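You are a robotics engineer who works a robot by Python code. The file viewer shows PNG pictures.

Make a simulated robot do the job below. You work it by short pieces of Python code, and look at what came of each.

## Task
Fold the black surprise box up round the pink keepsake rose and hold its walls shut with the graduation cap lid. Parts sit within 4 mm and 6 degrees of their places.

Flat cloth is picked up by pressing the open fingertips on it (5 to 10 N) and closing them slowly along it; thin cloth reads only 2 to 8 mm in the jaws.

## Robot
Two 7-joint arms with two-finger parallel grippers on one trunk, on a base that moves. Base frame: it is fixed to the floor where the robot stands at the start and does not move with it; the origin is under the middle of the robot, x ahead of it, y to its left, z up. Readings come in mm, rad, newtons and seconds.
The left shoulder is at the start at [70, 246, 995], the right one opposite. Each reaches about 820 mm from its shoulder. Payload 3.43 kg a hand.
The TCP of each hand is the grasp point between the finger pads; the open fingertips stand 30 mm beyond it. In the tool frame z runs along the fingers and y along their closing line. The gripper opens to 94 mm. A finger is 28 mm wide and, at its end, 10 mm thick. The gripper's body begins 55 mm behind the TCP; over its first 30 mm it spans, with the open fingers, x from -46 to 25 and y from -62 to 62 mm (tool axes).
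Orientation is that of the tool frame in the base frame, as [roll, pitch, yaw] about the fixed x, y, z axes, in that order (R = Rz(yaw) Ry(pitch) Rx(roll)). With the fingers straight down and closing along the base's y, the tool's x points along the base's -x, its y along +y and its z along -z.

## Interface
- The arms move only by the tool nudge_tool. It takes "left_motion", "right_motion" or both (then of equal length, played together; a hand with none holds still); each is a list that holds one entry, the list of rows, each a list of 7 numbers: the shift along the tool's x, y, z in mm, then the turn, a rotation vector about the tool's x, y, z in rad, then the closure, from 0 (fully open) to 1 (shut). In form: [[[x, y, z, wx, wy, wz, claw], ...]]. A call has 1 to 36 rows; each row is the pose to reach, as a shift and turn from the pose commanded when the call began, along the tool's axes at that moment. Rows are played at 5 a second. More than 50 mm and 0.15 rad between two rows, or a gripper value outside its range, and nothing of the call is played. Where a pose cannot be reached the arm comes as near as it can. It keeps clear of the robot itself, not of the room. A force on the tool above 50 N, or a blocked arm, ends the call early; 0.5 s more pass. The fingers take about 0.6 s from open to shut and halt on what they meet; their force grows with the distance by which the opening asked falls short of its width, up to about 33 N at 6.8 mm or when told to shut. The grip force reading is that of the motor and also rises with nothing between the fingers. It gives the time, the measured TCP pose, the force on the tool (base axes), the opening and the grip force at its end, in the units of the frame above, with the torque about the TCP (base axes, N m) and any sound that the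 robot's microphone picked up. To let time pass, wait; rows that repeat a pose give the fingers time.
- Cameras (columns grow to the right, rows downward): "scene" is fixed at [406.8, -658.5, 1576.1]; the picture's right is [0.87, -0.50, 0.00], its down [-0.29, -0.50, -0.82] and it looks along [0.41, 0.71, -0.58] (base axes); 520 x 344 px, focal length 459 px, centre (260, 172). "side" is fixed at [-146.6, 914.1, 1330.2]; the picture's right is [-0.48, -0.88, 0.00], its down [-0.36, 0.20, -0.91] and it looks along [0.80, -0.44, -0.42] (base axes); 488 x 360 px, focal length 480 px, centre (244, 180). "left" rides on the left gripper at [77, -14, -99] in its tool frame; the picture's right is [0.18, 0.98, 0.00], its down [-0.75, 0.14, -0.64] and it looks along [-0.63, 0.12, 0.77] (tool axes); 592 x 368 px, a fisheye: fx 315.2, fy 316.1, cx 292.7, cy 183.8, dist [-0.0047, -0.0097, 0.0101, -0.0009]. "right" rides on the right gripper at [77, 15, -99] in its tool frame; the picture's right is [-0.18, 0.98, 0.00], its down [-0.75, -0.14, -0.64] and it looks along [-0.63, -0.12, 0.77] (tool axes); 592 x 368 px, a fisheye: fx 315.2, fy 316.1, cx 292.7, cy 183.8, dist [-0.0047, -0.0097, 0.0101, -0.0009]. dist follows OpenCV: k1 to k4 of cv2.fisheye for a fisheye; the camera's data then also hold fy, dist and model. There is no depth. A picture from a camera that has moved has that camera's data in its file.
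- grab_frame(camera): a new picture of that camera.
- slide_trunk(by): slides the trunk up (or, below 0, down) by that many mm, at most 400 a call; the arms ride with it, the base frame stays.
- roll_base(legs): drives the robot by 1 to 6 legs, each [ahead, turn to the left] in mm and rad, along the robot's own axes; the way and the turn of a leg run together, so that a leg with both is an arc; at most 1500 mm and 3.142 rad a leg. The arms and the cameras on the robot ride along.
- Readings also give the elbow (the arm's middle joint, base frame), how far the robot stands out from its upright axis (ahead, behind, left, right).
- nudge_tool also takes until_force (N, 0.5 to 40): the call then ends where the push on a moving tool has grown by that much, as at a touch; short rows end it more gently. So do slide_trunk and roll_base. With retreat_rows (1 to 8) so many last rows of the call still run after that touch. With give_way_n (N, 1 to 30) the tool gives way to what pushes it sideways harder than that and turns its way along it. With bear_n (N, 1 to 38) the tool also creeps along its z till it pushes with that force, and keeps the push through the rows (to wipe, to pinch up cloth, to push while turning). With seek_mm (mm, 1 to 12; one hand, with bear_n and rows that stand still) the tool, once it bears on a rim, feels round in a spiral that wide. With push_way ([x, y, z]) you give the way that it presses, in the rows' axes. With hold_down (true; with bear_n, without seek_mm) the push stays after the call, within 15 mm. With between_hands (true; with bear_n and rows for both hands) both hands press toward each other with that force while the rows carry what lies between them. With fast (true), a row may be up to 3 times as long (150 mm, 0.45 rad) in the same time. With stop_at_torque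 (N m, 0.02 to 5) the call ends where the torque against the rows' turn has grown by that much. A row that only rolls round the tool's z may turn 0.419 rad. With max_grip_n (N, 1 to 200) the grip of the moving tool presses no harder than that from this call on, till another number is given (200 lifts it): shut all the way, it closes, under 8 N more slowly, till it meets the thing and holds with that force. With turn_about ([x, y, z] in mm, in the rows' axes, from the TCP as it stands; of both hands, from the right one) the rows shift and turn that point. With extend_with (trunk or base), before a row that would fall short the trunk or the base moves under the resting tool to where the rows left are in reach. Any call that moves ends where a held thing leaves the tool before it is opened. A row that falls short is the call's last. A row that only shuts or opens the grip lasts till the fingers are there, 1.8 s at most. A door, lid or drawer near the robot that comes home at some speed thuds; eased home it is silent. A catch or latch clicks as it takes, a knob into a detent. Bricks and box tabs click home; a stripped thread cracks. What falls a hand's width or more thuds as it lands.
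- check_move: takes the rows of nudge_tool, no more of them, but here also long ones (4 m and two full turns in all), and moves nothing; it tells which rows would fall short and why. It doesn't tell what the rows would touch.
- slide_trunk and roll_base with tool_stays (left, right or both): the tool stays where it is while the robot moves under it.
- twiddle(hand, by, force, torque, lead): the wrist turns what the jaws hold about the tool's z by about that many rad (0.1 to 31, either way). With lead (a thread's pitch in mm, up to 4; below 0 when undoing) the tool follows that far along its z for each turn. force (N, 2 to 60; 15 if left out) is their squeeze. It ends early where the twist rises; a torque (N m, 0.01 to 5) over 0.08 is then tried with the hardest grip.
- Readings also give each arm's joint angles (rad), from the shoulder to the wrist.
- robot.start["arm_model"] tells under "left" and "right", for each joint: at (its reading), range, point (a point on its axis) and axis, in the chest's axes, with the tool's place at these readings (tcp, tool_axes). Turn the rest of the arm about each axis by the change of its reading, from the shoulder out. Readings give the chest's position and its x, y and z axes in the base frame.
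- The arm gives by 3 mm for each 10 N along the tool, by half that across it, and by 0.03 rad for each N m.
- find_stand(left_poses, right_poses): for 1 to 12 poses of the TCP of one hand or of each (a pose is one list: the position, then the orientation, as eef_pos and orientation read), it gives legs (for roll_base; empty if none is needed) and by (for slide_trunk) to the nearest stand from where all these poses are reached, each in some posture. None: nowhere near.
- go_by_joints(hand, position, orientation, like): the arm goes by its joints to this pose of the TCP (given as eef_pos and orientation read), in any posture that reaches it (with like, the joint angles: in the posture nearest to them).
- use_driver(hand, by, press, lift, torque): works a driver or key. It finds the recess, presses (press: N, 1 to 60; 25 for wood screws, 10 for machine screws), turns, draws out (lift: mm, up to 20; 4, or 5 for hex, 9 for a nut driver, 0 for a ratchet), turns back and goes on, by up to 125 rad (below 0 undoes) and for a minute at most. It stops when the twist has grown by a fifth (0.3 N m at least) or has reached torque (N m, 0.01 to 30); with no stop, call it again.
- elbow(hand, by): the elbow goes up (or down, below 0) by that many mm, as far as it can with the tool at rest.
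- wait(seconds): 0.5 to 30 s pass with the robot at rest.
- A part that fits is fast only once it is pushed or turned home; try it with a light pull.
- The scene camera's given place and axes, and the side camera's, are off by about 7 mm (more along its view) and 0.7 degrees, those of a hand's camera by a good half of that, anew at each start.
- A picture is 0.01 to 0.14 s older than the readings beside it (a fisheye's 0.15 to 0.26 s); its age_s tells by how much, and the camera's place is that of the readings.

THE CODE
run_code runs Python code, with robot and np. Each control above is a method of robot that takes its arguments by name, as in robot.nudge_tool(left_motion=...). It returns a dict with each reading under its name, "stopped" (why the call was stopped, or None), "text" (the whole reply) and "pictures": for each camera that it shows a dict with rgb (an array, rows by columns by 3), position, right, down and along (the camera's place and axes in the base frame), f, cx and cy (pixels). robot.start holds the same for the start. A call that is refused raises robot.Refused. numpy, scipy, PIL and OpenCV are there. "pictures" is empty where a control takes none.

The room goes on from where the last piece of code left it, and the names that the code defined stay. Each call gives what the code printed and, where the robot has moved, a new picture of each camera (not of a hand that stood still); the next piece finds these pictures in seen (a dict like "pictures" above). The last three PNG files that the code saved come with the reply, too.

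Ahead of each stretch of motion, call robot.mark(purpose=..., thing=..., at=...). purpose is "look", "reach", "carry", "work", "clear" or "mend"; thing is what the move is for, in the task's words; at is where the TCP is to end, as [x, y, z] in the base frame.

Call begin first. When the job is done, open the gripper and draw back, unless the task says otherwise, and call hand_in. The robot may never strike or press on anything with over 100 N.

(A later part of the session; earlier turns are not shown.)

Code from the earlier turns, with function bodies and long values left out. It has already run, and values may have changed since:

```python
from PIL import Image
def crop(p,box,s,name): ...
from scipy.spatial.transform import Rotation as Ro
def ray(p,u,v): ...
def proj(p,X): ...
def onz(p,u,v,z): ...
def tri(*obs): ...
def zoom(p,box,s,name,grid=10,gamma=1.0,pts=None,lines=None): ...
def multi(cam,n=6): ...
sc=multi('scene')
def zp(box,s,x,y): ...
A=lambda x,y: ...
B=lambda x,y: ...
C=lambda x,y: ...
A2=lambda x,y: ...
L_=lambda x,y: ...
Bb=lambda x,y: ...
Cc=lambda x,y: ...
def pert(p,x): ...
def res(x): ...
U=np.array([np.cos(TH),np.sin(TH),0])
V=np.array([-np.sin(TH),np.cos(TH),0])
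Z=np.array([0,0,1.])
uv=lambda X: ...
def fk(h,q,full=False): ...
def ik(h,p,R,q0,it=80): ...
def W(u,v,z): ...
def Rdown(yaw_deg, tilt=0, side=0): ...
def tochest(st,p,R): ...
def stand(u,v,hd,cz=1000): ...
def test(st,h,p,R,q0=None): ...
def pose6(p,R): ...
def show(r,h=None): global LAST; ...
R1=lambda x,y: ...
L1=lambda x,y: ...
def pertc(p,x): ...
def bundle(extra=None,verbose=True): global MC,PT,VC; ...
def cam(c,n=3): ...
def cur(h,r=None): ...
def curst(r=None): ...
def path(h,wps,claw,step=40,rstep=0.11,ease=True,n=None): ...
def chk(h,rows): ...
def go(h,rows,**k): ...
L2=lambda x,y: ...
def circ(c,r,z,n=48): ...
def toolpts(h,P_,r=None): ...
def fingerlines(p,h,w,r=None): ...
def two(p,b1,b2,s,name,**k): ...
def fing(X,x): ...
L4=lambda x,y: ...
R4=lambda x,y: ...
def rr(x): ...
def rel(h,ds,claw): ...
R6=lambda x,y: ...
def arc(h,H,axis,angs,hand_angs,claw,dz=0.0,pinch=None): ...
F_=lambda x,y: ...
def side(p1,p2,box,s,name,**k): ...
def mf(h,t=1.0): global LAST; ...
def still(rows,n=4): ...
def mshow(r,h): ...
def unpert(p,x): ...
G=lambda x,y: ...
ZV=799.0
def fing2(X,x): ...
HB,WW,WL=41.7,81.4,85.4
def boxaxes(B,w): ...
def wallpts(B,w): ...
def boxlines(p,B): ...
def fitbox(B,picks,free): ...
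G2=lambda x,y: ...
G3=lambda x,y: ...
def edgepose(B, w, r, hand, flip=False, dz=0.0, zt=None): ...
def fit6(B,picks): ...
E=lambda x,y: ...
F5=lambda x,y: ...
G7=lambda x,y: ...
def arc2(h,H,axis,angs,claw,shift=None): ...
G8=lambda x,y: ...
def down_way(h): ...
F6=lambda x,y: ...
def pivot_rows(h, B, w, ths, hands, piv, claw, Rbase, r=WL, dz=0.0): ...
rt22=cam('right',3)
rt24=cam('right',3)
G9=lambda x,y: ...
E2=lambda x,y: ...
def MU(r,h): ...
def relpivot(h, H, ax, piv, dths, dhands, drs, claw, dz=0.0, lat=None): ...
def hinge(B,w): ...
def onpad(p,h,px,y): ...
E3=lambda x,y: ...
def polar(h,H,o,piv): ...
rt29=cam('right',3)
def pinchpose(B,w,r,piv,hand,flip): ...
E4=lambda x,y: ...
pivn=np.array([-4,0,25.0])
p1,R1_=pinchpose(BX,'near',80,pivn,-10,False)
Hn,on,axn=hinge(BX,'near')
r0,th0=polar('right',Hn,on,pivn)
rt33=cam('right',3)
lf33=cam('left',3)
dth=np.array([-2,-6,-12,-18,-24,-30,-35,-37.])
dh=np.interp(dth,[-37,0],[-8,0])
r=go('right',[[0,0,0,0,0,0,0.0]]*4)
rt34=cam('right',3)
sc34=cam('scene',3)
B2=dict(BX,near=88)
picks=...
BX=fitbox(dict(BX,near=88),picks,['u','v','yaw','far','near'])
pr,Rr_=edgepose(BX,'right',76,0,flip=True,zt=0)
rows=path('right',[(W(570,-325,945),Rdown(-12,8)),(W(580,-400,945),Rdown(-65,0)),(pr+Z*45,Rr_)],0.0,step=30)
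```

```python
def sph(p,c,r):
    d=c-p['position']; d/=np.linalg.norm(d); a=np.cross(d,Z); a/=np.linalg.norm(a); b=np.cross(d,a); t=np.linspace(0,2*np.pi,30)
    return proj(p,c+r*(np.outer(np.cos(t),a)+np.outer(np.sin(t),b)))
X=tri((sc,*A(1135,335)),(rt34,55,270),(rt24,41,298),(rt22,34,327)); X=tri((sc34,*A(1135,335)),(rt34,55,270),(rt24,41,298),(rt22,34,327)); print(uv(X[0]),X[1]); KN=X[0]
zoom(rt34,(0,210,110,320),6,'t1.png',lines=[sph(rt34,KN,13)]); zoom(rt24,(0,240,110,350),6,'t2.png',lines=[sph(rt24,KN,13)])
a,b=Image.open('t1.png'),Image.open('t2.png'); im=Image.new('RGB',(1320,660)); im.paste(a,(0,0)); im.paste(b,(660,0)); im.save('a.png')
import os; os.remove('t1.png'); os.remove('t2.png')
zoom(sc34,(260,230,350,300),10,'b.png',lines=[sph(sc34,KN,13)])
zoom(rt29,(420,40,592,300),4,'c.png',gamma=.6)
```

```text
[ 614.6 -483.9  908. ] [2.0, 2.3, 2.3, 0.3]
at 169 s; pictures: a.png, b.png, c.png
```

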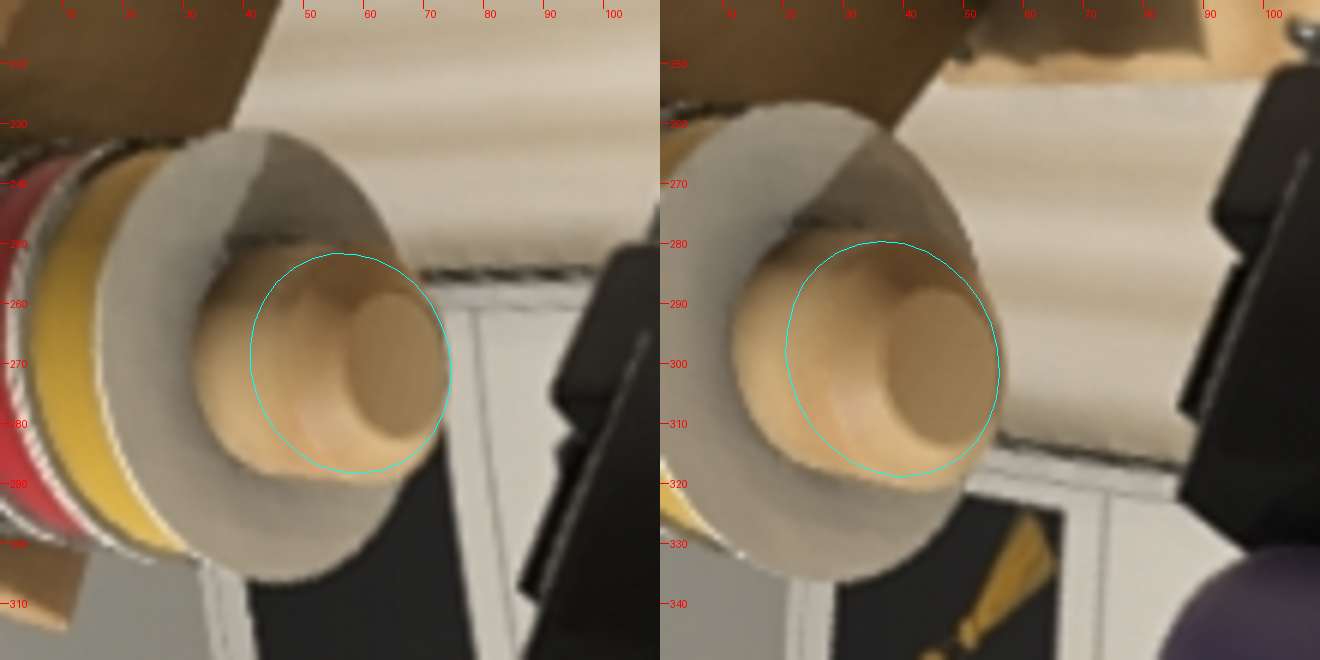

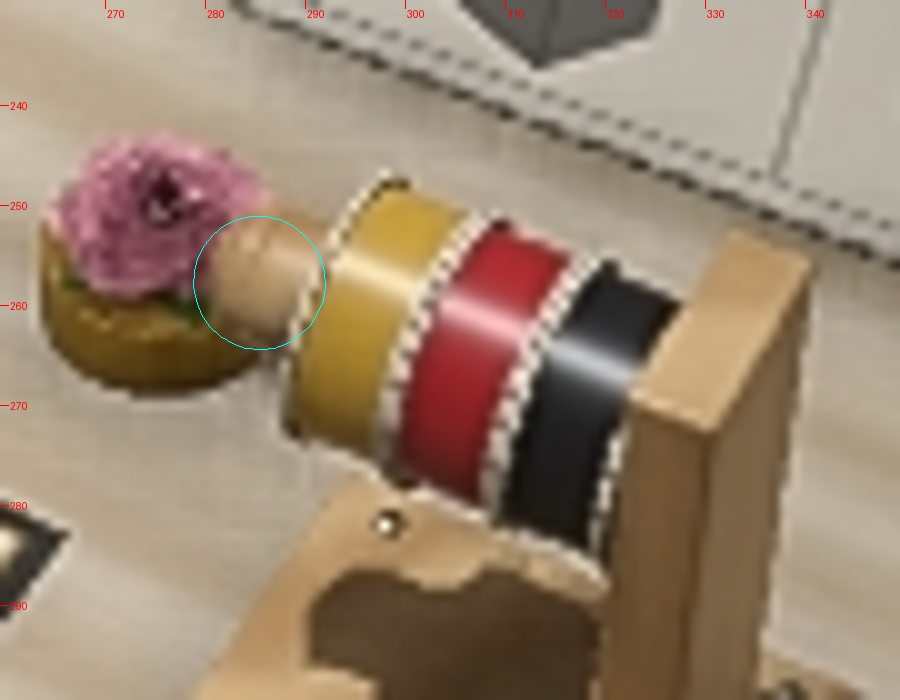

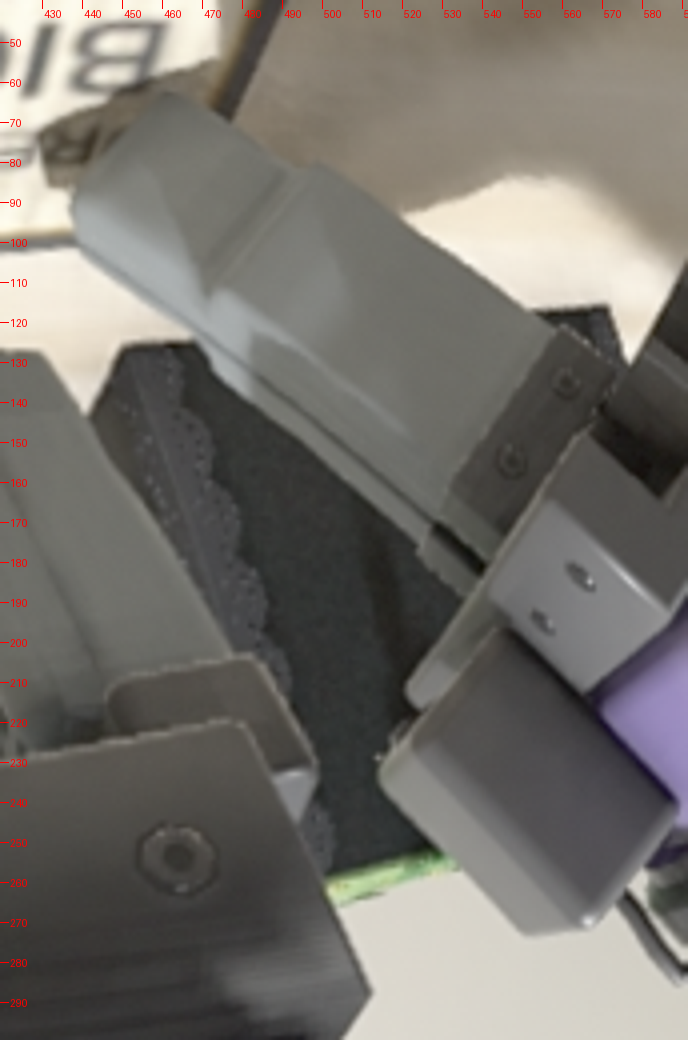

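```python
pr,Rr_=edgepose(BX,'right',70,0,flip=True,zt=0); print(uv(pr))
rows=path('right',[(W(572,-322,945),Rdown(-12,8)),(W(580,-395,942),Rdown(-68,0)),(pr+Z*50,Rr_),(pr+Z*14,Rr_)],0.0,step=30)
robot.mark(purpose='reach',thing='right wall of the surprise box',at=[float(x) for x in pr])
r=go('right',still(rows,2))
rt35=cam('right',3); sc35=cam('scene',3)
zoom(rt35,(130,0,470,260),3.8,'a.png',grid=20,gamma=.6,lines=boxlines(rt35,BX)+fingerlines(rt35,'right',94))
zoom(sc35,(170,190,330,320),7,'c.png',gamma=.7)
```

```text
[ 581.5 -420.9  830. ]
t 174.1 stopped None
right uvz [ 582.2 -423.   844. ] F [-0.1, 0.1, 0.4] M [0.02, 0.02, -0.02] w 94.1 gf 0.0 q [2.438, 0.143, 0.438, 1.59, -0.147, -1.155, 1.84]
at 174 s; pictures: scene, right, side, a.png, c.png
```

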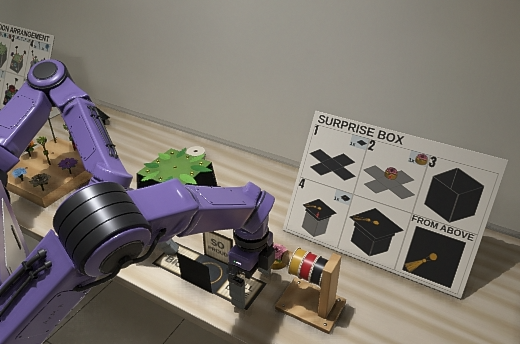

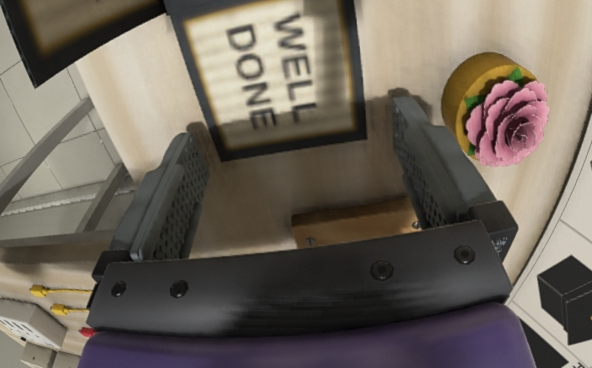

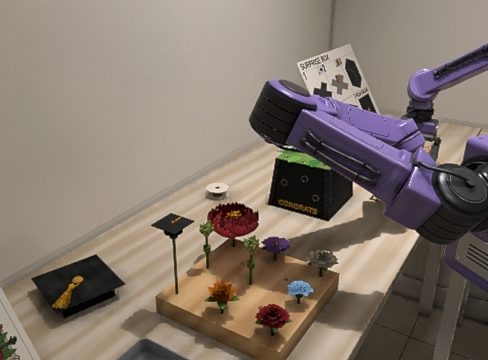

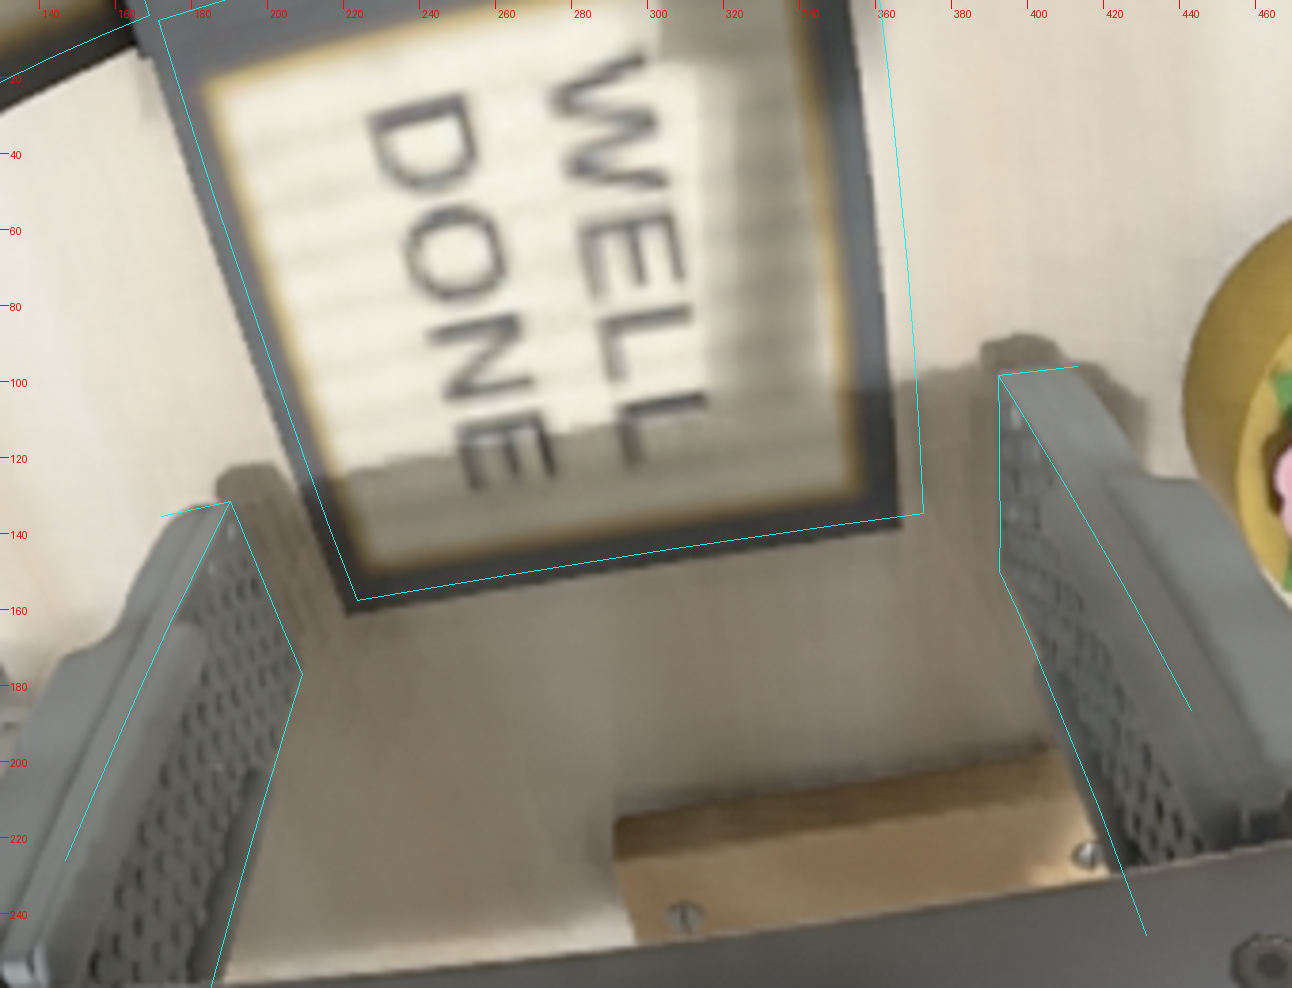

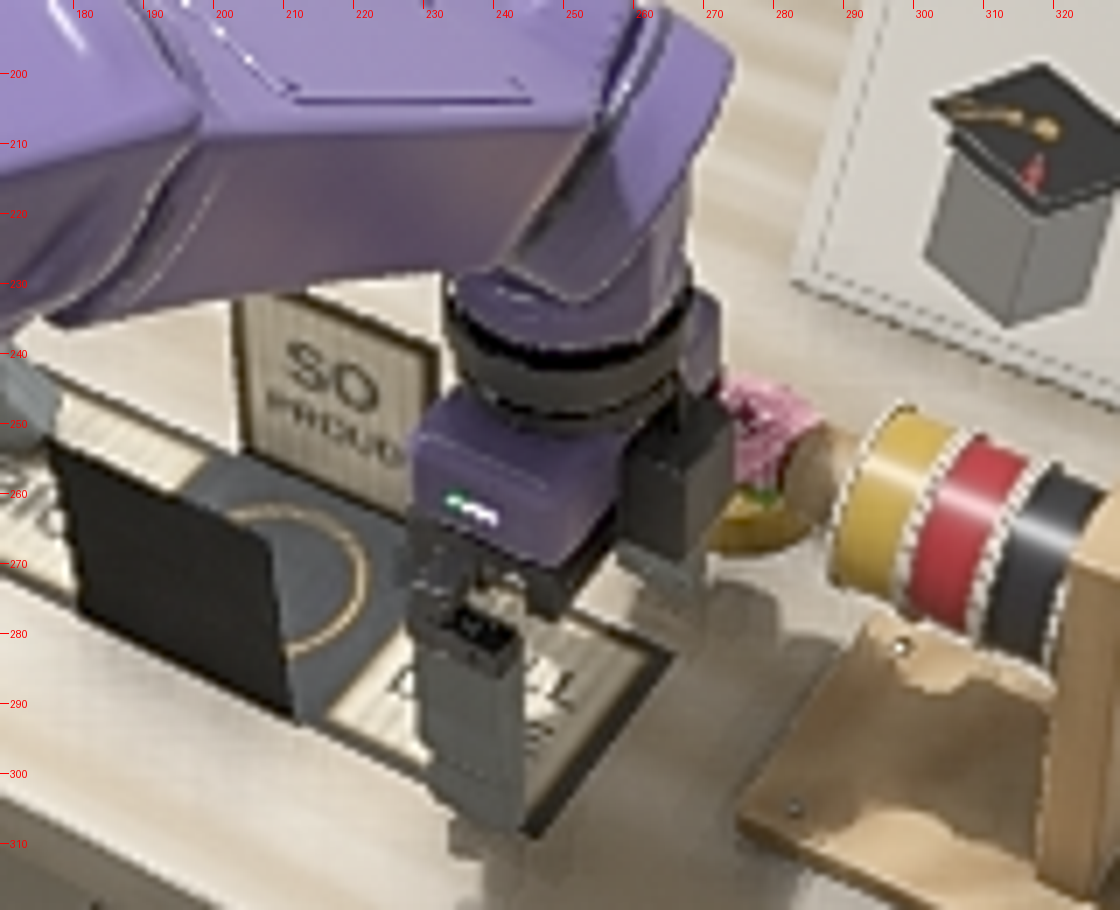

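```python
for a in[(346,616),(903,527),(153,58),(848,0)]: print(uv(onz(rt35,*G9(*a),ZV)))
picks=[(rt35,'right',1,G9(346,616)),(rt35,'right',2,G9(903,527))]
BR=fitbox(BX,picks,['u','v'])
pr,Rr_=edgepose(BR,'right',72,0,flip=True,zt=0); print(uv(pr))
r=go('right',path('right',[(pr+Z*4,Rr_)],0.0,step=6))
r=go('right',rel('right',[-Z*k for k in np.arange(1.5,10,1.5)],0.0),until_force=3.0)
r=go('right',rel('right',[-Z*1.6]*4,0.0)); mshow(r,'right'); print(MU(r,'right'))
rt36=cam('right',3)
two(rt36,(160,110,260,220),(340,75,440,185),6.5,'a.png',gamma=.6)
```

```text
[ 538.2 -438.2  799. ]
[ 619.1 -438.4  799. ]
[ 539.2 -354.8  799. ]
[ 619.  -366.2  799. ]
{'u': 579.63, 'v': -311.26, 'yaw': -0.44, 'near': 85.99, 'far': 89.49, 'left': 0, 'right': 0} res [-0.5 -0.2  0.5  0.3]
[ 578.8 -425.   830. ]
t 175.5 stopped None
right uvz [ 578.5 -423.9  832.5] F [-0.5, 0.7, -0.9] M [0.02, -0.01, 0.02] w 94.1 gf 0.0 q [2.431, 0.147, 0.426, 1.613, -0.166, -1.117, 1.829]
t 177.0 stopped stopped in row 5 (right hand): the force on the tool changed by as much as was asked; the commanded pose now lies on the row's line, as far along as the tool got
right uvz [ 576.7 -422.8  828.9] F [0.1, 0.1, 0.6] M [-0.03, 0.0, 0.0] w 94.1 gf 0.0 q [2.429, 0.145, 0.422, 1.618, -0.169, -1.108, 1.826]
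t 177.9 stopped None
right uvz [ 577.3 -423.9  830.2] F [-0.4, -1.0, 2.3] M [-0.04, 0.03, 0.02] w 94.0 gf 0.0 q [2.426, 0.14, 0.424, 1.613, -0.168, -1.108, 1.827]
meanF uvz [-0.47 -0.39  2.72]
[-0.02  0.05  0.02]
at 178 s; pictures: scene, right, side, a.png
```

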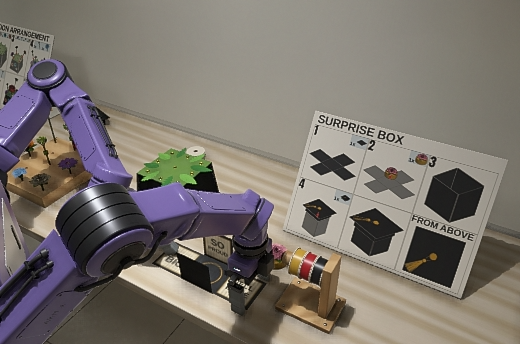

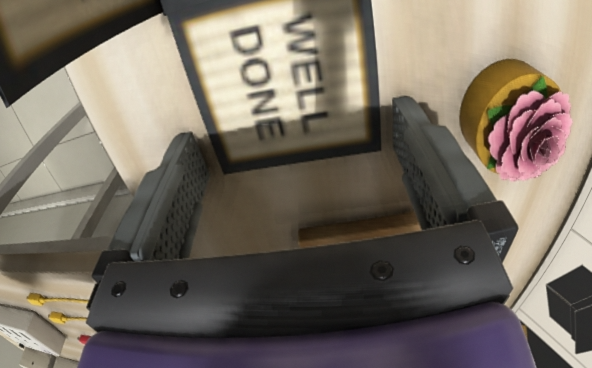

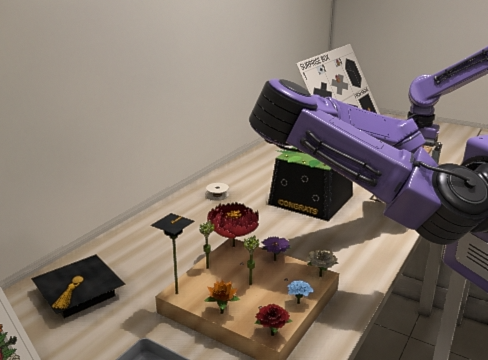

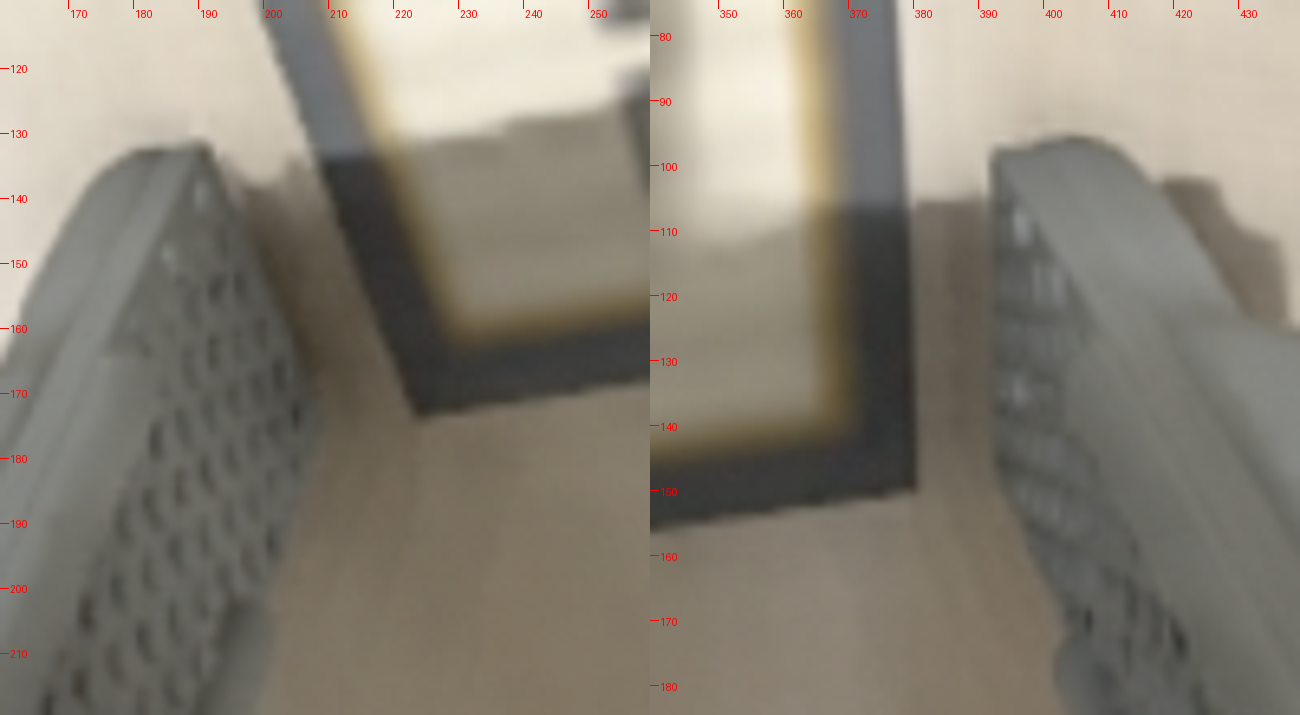

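```python
r=go('right',rel('right',[U*0.8-Z*0.3]*3,0.22),max_grip_n=6); mshow(r,'right')
assert 79.5<r['right_grip_width']<82
Hr,or_,axr=hinge(BR,'right'); pivr=np.array([-7,0,29.4]); print(polar('right',Hr,or_,pivr))
dth=np.array([1.5,4,8,12,17,22,27,32,37,42,47,52,57,62,66,68.]); dh=np.interp(dth,[0,10,68],[0,10,10])
rows=relpivot('right',Hr,axr,pivr,dth,dh,np.interp(dth,[0,30,68],[0,0,-0.5]),0.22,dz=1.0); chk('right',rows)
robot.mark(purpose='work',thing='right wall of the surprise box',at=[float(x) for x in W(579,-372,903)])
r=go('right',still(rows,8)); mshow(r,'right'); mshow(r,'left'); print(polar('right',Hr,or_,pivr))
rt37=cam('right',3); sc37=cam('scene',3); lf37=cam('left',3)
zoom(lf37,(60,40,400,260),4,'b.png',gamma=.7,grid=20,lines=boxlines(lf37,dict(BX,right=68)))
```

```text
t 179.8 stopped None
right uvz [ 579.4 -422.5  831.4] F [1.4, 0.2, 3.6] M [0.01, 0.07, -0.02] w 80.5 gf 7.0 q [2.428, 0.138, 0.424, 1.613, -0.168, -1.107, 1.829]
meanF uvz [ 0.84 -1.18  4.94]
(76.5, 1.0)
16 rows; every row is in reach
t 184.6 stopped None
right uvz [ 580.1 -368.9  896.5] F [-1.1, -1.3, 1.1] M [0.0, 0.01, 0.0] w 80.6 gf 5.5 q [2.642, -0.035, 0.489, 1.674, -0.108, -1.213, 2.014]
meanF uvz [-0.96 -0.49  0.27]
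meanF uvz [1.02 0.93 7.29]
(73.7, 67.7)
at 185 s; pictures: scene, right, side, b.png
```

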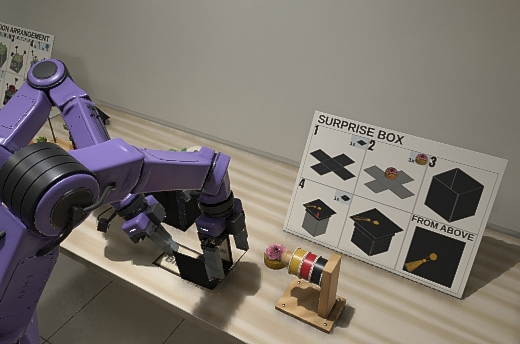

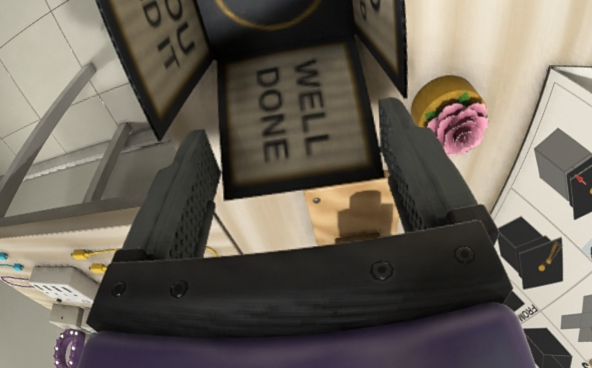

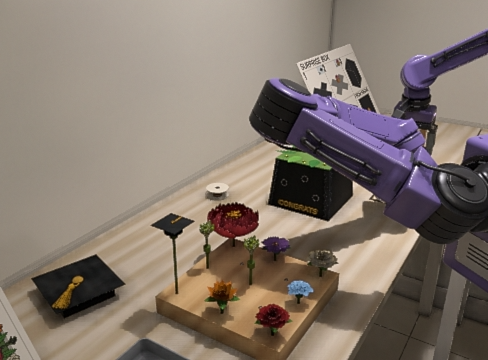

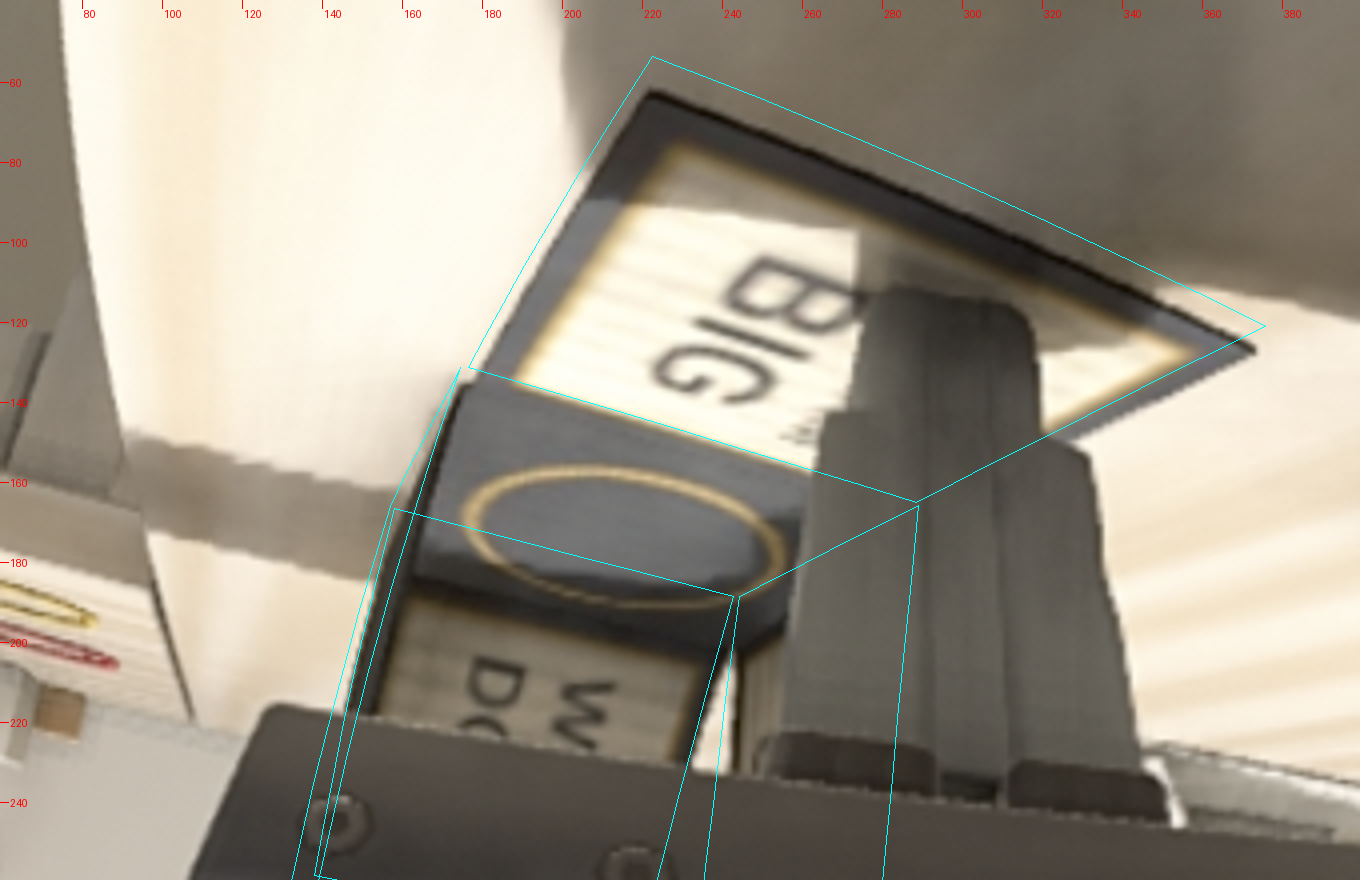

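```python
r=go('right',rel('right',[-Z*k-V*k*0.1 for k in np.arange(2,13,2.)],0.22),until_force=2.0)
mf('right',2.5)
lf38=cam('left',3); rt38=cam('right',3)
robot.mark(purpose='clear',thing='right wall of the surprise box',at=[float(x) for x in cur('right')[0]])
r=go('right',[[0,0,0,0,0,0,0.0]]*4)
rt39=cam('right',3); sc39=cam('scene',3); lf39=cam('left',3)
side(lf38,lf39,(120,100,300,240),4,'b.png',gamma=.7,grid=20)
zoom(rt39,(60,0,470,260),3.2,'a.png',grid=20,gamma=.6,lines=boxlines(rt39,dict(BR,right=35)))
zoom(sc39,(140,215,290,320),8,'c.png',gamma=.6,lines=boxlines(sc39,dict(BX,right=35)))
```

```text
t 186.6 stopped stopped in row 6 (right hand): the force on the tool changed by as much as was asked; the commanded pose now lies on the row's line, as far along as the tool got
right uvz [ 579.4 -370.8  887. ] F [1.5, -0.3, 1.5] M [-0.02, -0.04, -0.02] w 80.6 gf 5.8 q [2.628, -0.042, 0.476, 1.684, -0.126, -1.176, 2.005]
meanF uvz [ 0.58 -0.71  0.33] M [0.01, -0.02, -0.04] pos [ 579.3 -370.7  887.1] w 80.6
t 190.3 stopped None
right uvz [ 579.  -370.5  887.3] F [0.5, 0.0, 0.2] M [0.01, -0.01, -0.02] w 94.1 gf 0.0 q [2.628, -0.042, 0.478, 1.686, -0.124, -1.176, 2.005]
at 190 s; pictures: scene, right, side, b.png, a.png, c.png
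```

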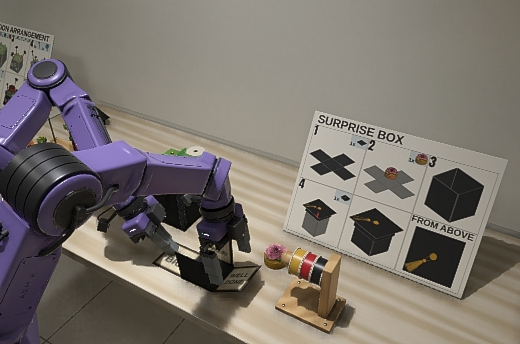

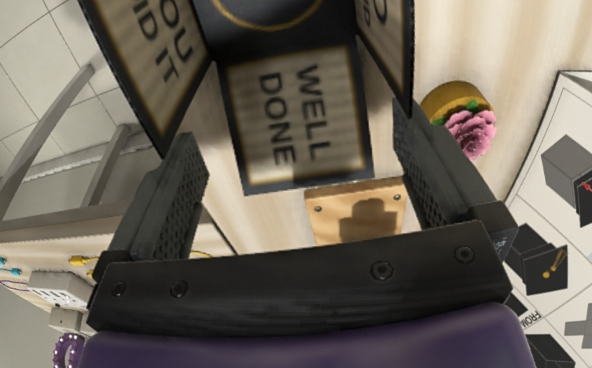

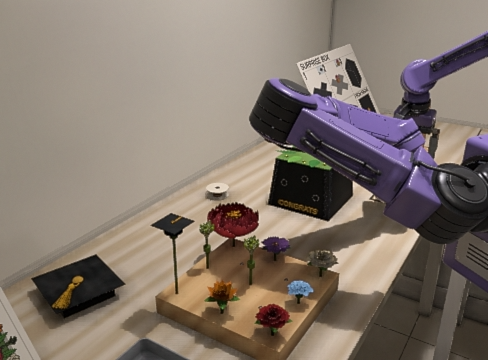

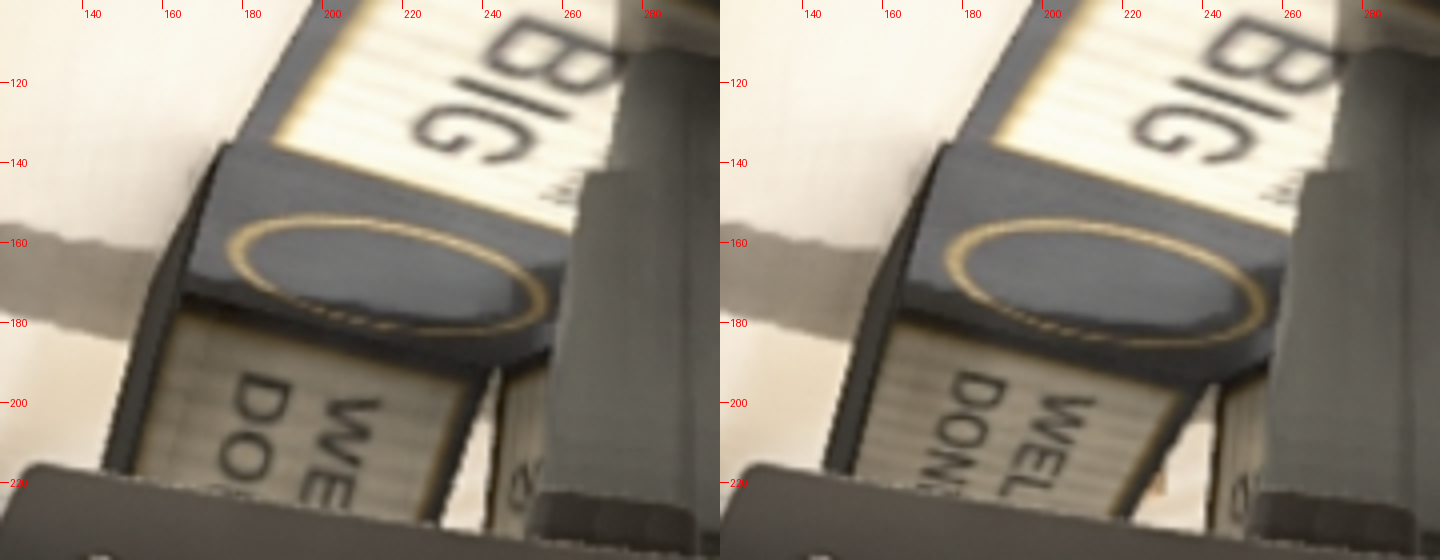

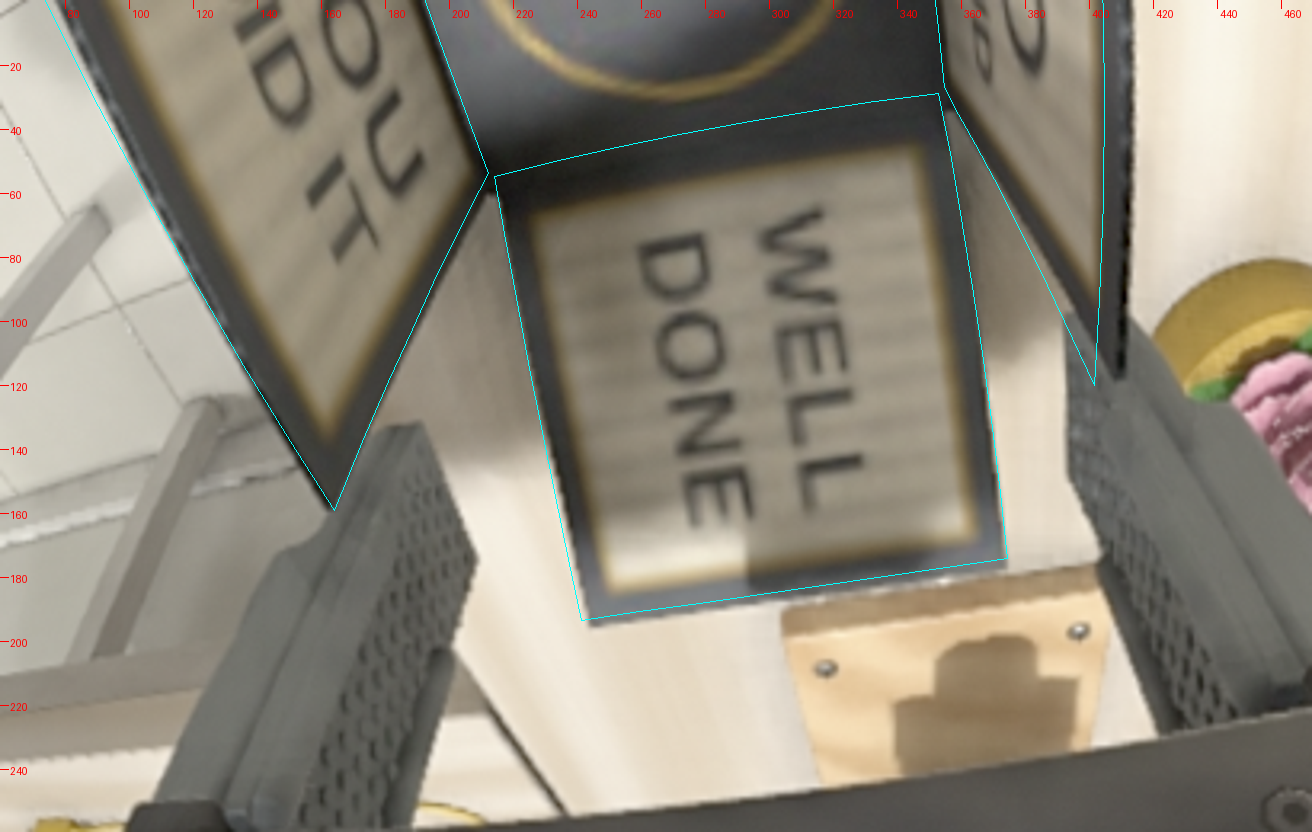

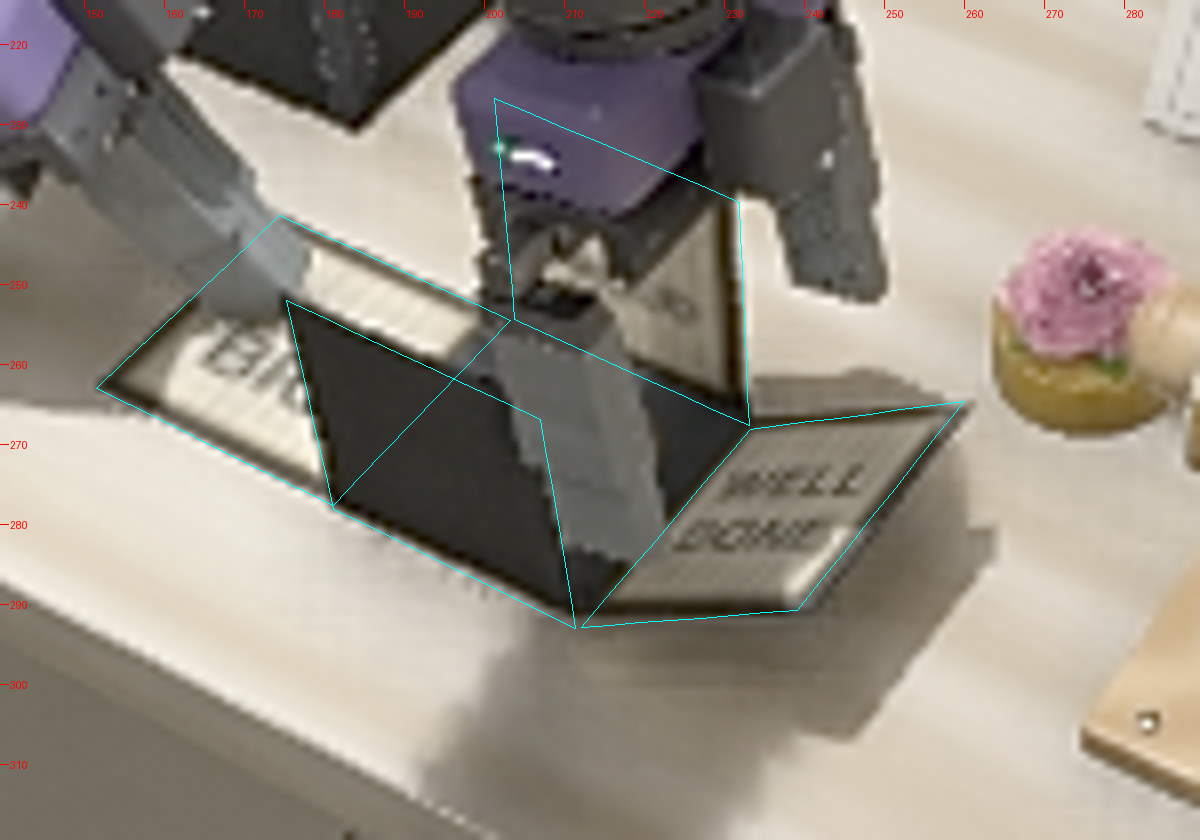

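```python
G10=lambda x,y:zp((60,0),3.2,x,y); E5=lambda x,y:zp((140,215),8,x,y)
X1=tri((rt39,*G10(590,628)),(sc39,*E5(797,612))); X2=tri((rt39,*G10(1009,570)),(sc39,*E5(972,405))); print(uv(X1[0]),X1[1],uv(X2[0]),X2[1])
BR.update(u=580.5,v=-311.0,yaw=0.0,right=35)
def pushpose(B,w,th,R,gap=0.0,rc=72.4):
    H,o,ax=hinge(B,w); a=np.radians(th); d=o*np.cos(a)+Z*np.sin(a); n=o*np.sin(a)-Z*np.cos(a)
    xs=np.sign(-R[:,0]@o)*14
    if th<=90: X=H+WL*d+o*(0.6+gap); piv=np.array([xs,0,30-(WL-rc)])
    else: X=H+rc*d+n*(0.6+gap); piv=np.array([xs,0,30.])
    return X-R@piv,R
def rowsto(h,poses,claw):
    p0,R0=cur(h); cl=claw if np.ndim(claw) else [claw]*len(poses)
    return [[float(x) for x in np.r_[R0.T@(p-p0),Ro.from_matrix(R0.T@R).as_rotvec(),c]] for (p,R),c in zip(poses,cl)]
Rv=Rdown(-90)
ps,_=pushpose(BR,'right',35,Rv,gap=5); print(uv(ps))
rows=path('right',[(W(579,-415,890),Rdown(-90,3)),(ps+Z*14-V*1,Rv),(ps,Rv)],0.0,step=16)
for i,row in enumerate(rows): row[6]=float(np.interp(i,[len(rows)-5,len(rows)-2],[0,0.79]))
print([round(x[6],2) for x in rows],[uv(cur('right')[0]+cur('right')[1]@np.array(x[:3])) for x in rows])
```

```text
[ 539.4 -422.   850.2] [0.7, 0.7] [ 619.8 -424.6  850.1] [0.6, 0.6]
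[ 580.5 -442.3  866.6]
[0.0, 0.0, 0.0, 0.0, 0.0, 0.26, 0.53, 0.79, 0.79] [array([ 578.9, -376.7,  888.3]), array([ 578.7, -385.7,  889.2]), array([ 578.7, -396.6,  889.8]), array([ 578.8, -408.5,  890. ]), array([ 579.3, -421.5,  889.5]), array([ 580.1, -436.2,  886.1]), array([ 580.5, -443.2,  881.1]), array([ 580.5, -443.1,  873.8]), array([ 580.5, -442.3,  866.6])]
at 190 s; pictures: none, as the robot has not moved
```

```python
robot.mark(purpose='reach',thing='right wall of the surprise box',at=[float(x) for x in ps])
r=go('right',rows,max_grip_n=20)
poses=[pushpose(BR,'right',35,Rv,gap=1.5)]+[pushpose(BR,'right',th,Rv) for th in np.arange(39,104,4.)]
robot.mark(purpose='work',thing='right wall of the surprise box',at=[float(x) for x in poses[-1][0]])
r=go('right',still(rowsto('right',poses,0.79),2),until_force=3.5); mshow(r,'right'); mshow(r,'left')
rt40=cam('right',3); sc40=cam('scene',3); lf40=cam('left',3)
zoom(lf40,(60,40,400,260),4,'b.png',gamma=.7,grid=20,lines=boxlines(lf40,dict(BX,right=103)))
zoom(sc40,(140,215,290,320),8,'c.png',gamma=.6,lines=boxlines(sc40,dict(BX,right=103)))
```

```text
t 192.9 stopped None
right uvz [ 582.1 -442.5  864.4] F [-0.6, 0.1, 0.8] M [-0.02, -0.01, 0.01] w 46.2 gf 0.1 q [2.468, 0.157, 0.407, 1.553, -0.094, -1.213, 1.789]
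t 197.7 stopped None
right uvz [ 580.3 -349.8  904.3] F [-0.5, -0.3, 0.4] M [0.01, 0.02, -0.01] w 20.0 gf 0.0 q [2.616, 0.054, 0.524, 1.662, 0.005, -1.244, 1.946]
meanF uvz [ 0.17 -0.08  0.33]
meanF uvz [0.7  0.7  7.48]
at 198 s; pictures: scene, right, side, b.png, c.png
```

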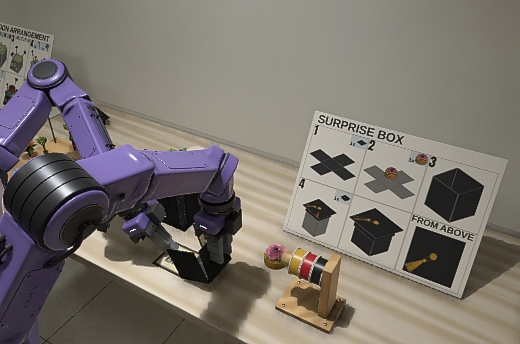

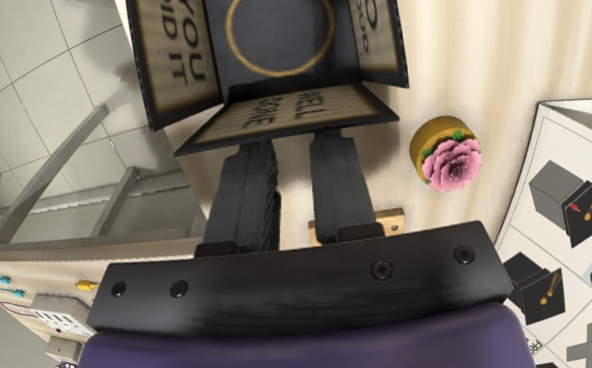

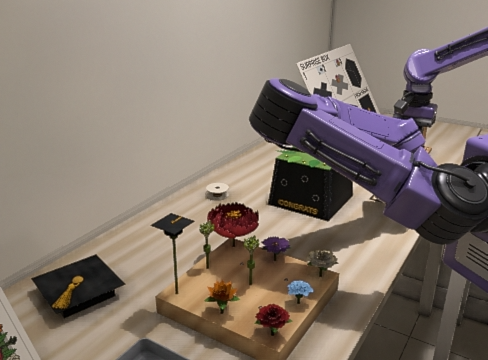

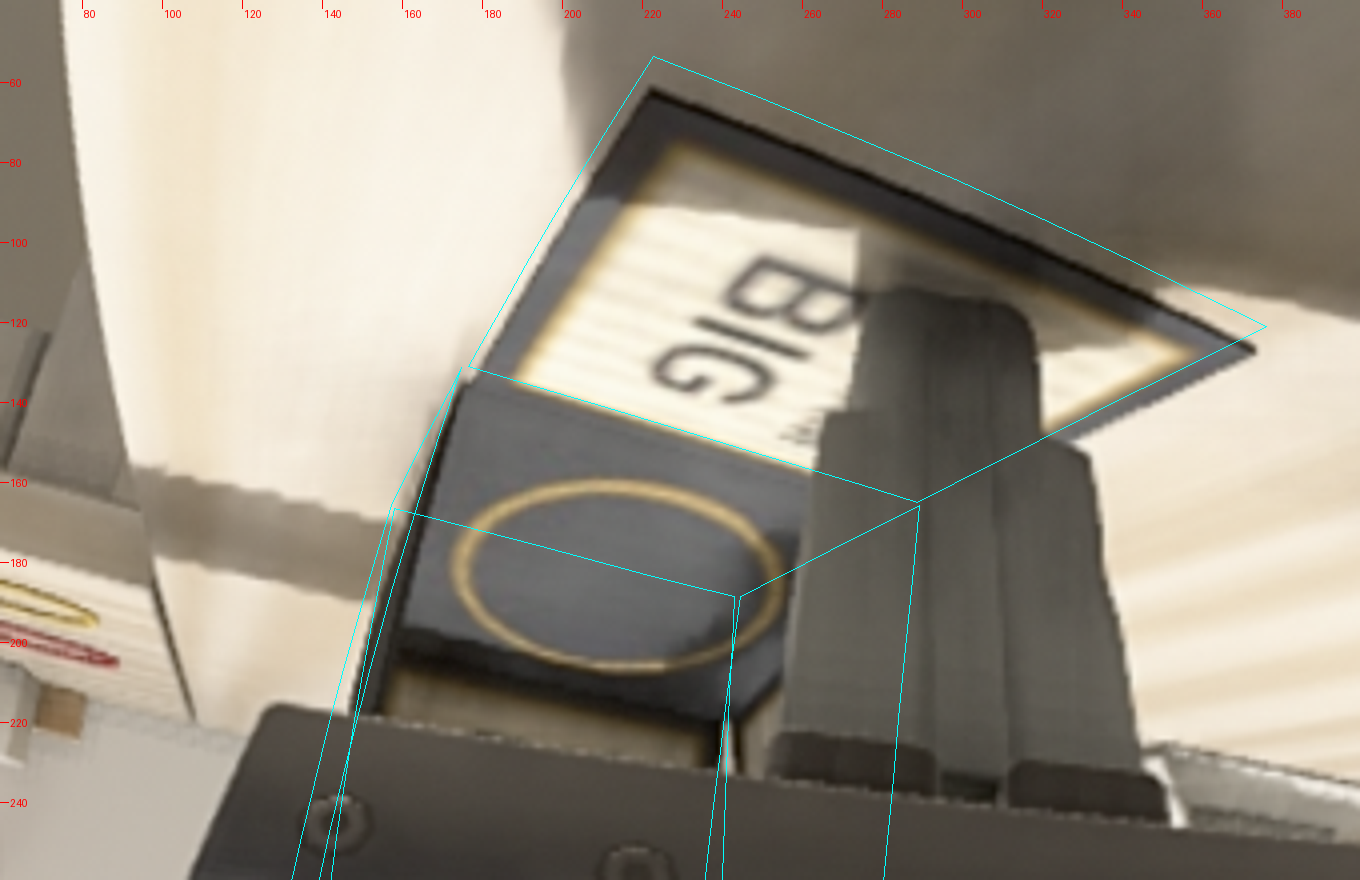

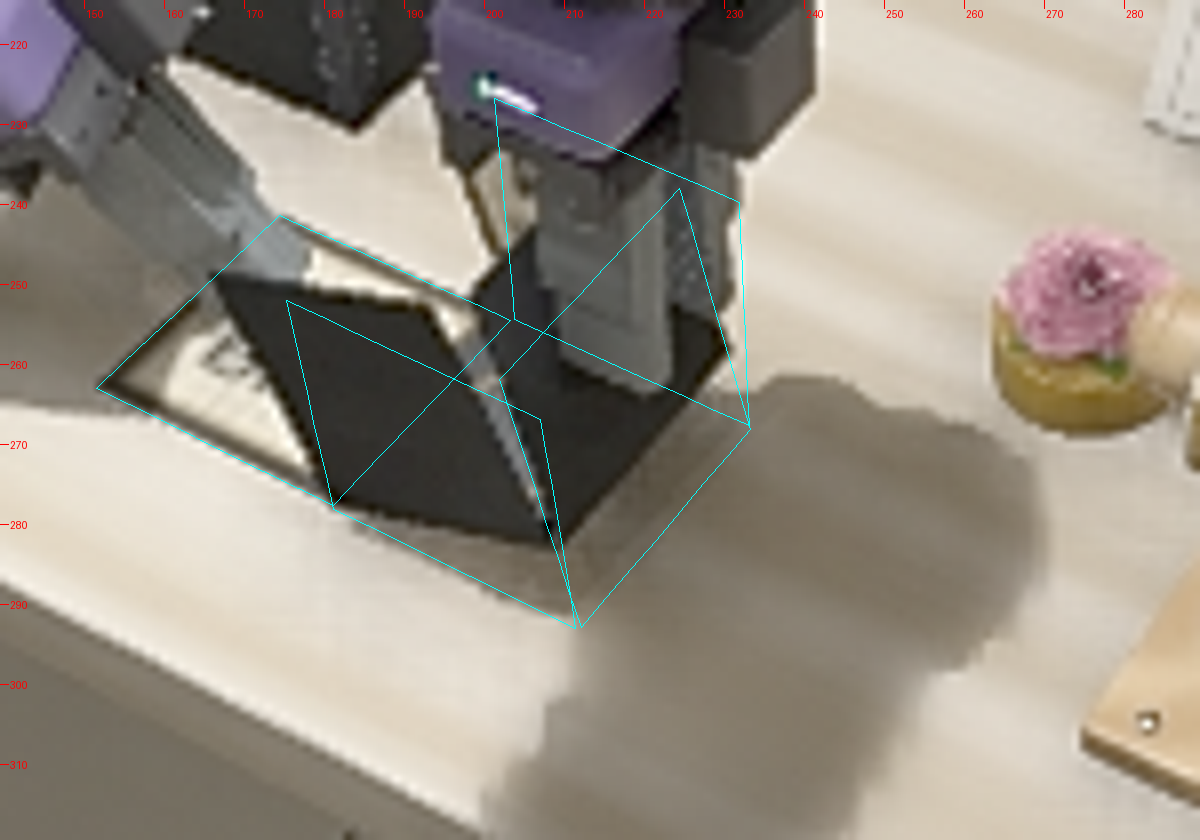

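```python
ths=[103,104,106,109,113,117,121,125,129,132]; rcs=[68,63,58,55,53,52,52,52,52,52]
poses=[pushpose(BR,'right',th,Rv,rc=rc) for th,rc in zip(ths,rcs)]
r=go('right',still(rowsto('right',poses,0.79),2),until_force=3.5); mshow(r,'right'); mshow(r,'left')
rt41=cam('right',3); sc41=cam('scene',3); lf41=cam('left',3)
zoom(lf41,(60,40,400,260),4,'b.png',gamma=.7,grid=20,lines=boxlines(lf41,dict(BX,right=132)))
zoom(sc41,(140,215,290,320),8,'c.png',gamma=.6,lines=boxlines(sc41,dict(BX,right=132)))
```

```text
t 200.5 stopped None
right uvz [ 579.3 -332.5  867.6] F [-0.2, -0.7, 0.5] M [-0.03, 0.01, -0.02] w 20.0 gf 0.0 q [2.569, 0.012, 0.534, 1.696, -0.033, -1.15, 1.96]
meanF uvz [-0.11 -0.44  0.38]
meanF uvz [0.3  0.33 7.3 ]
at 200 s; pictures: scene, right, side, b.png, c.png
```

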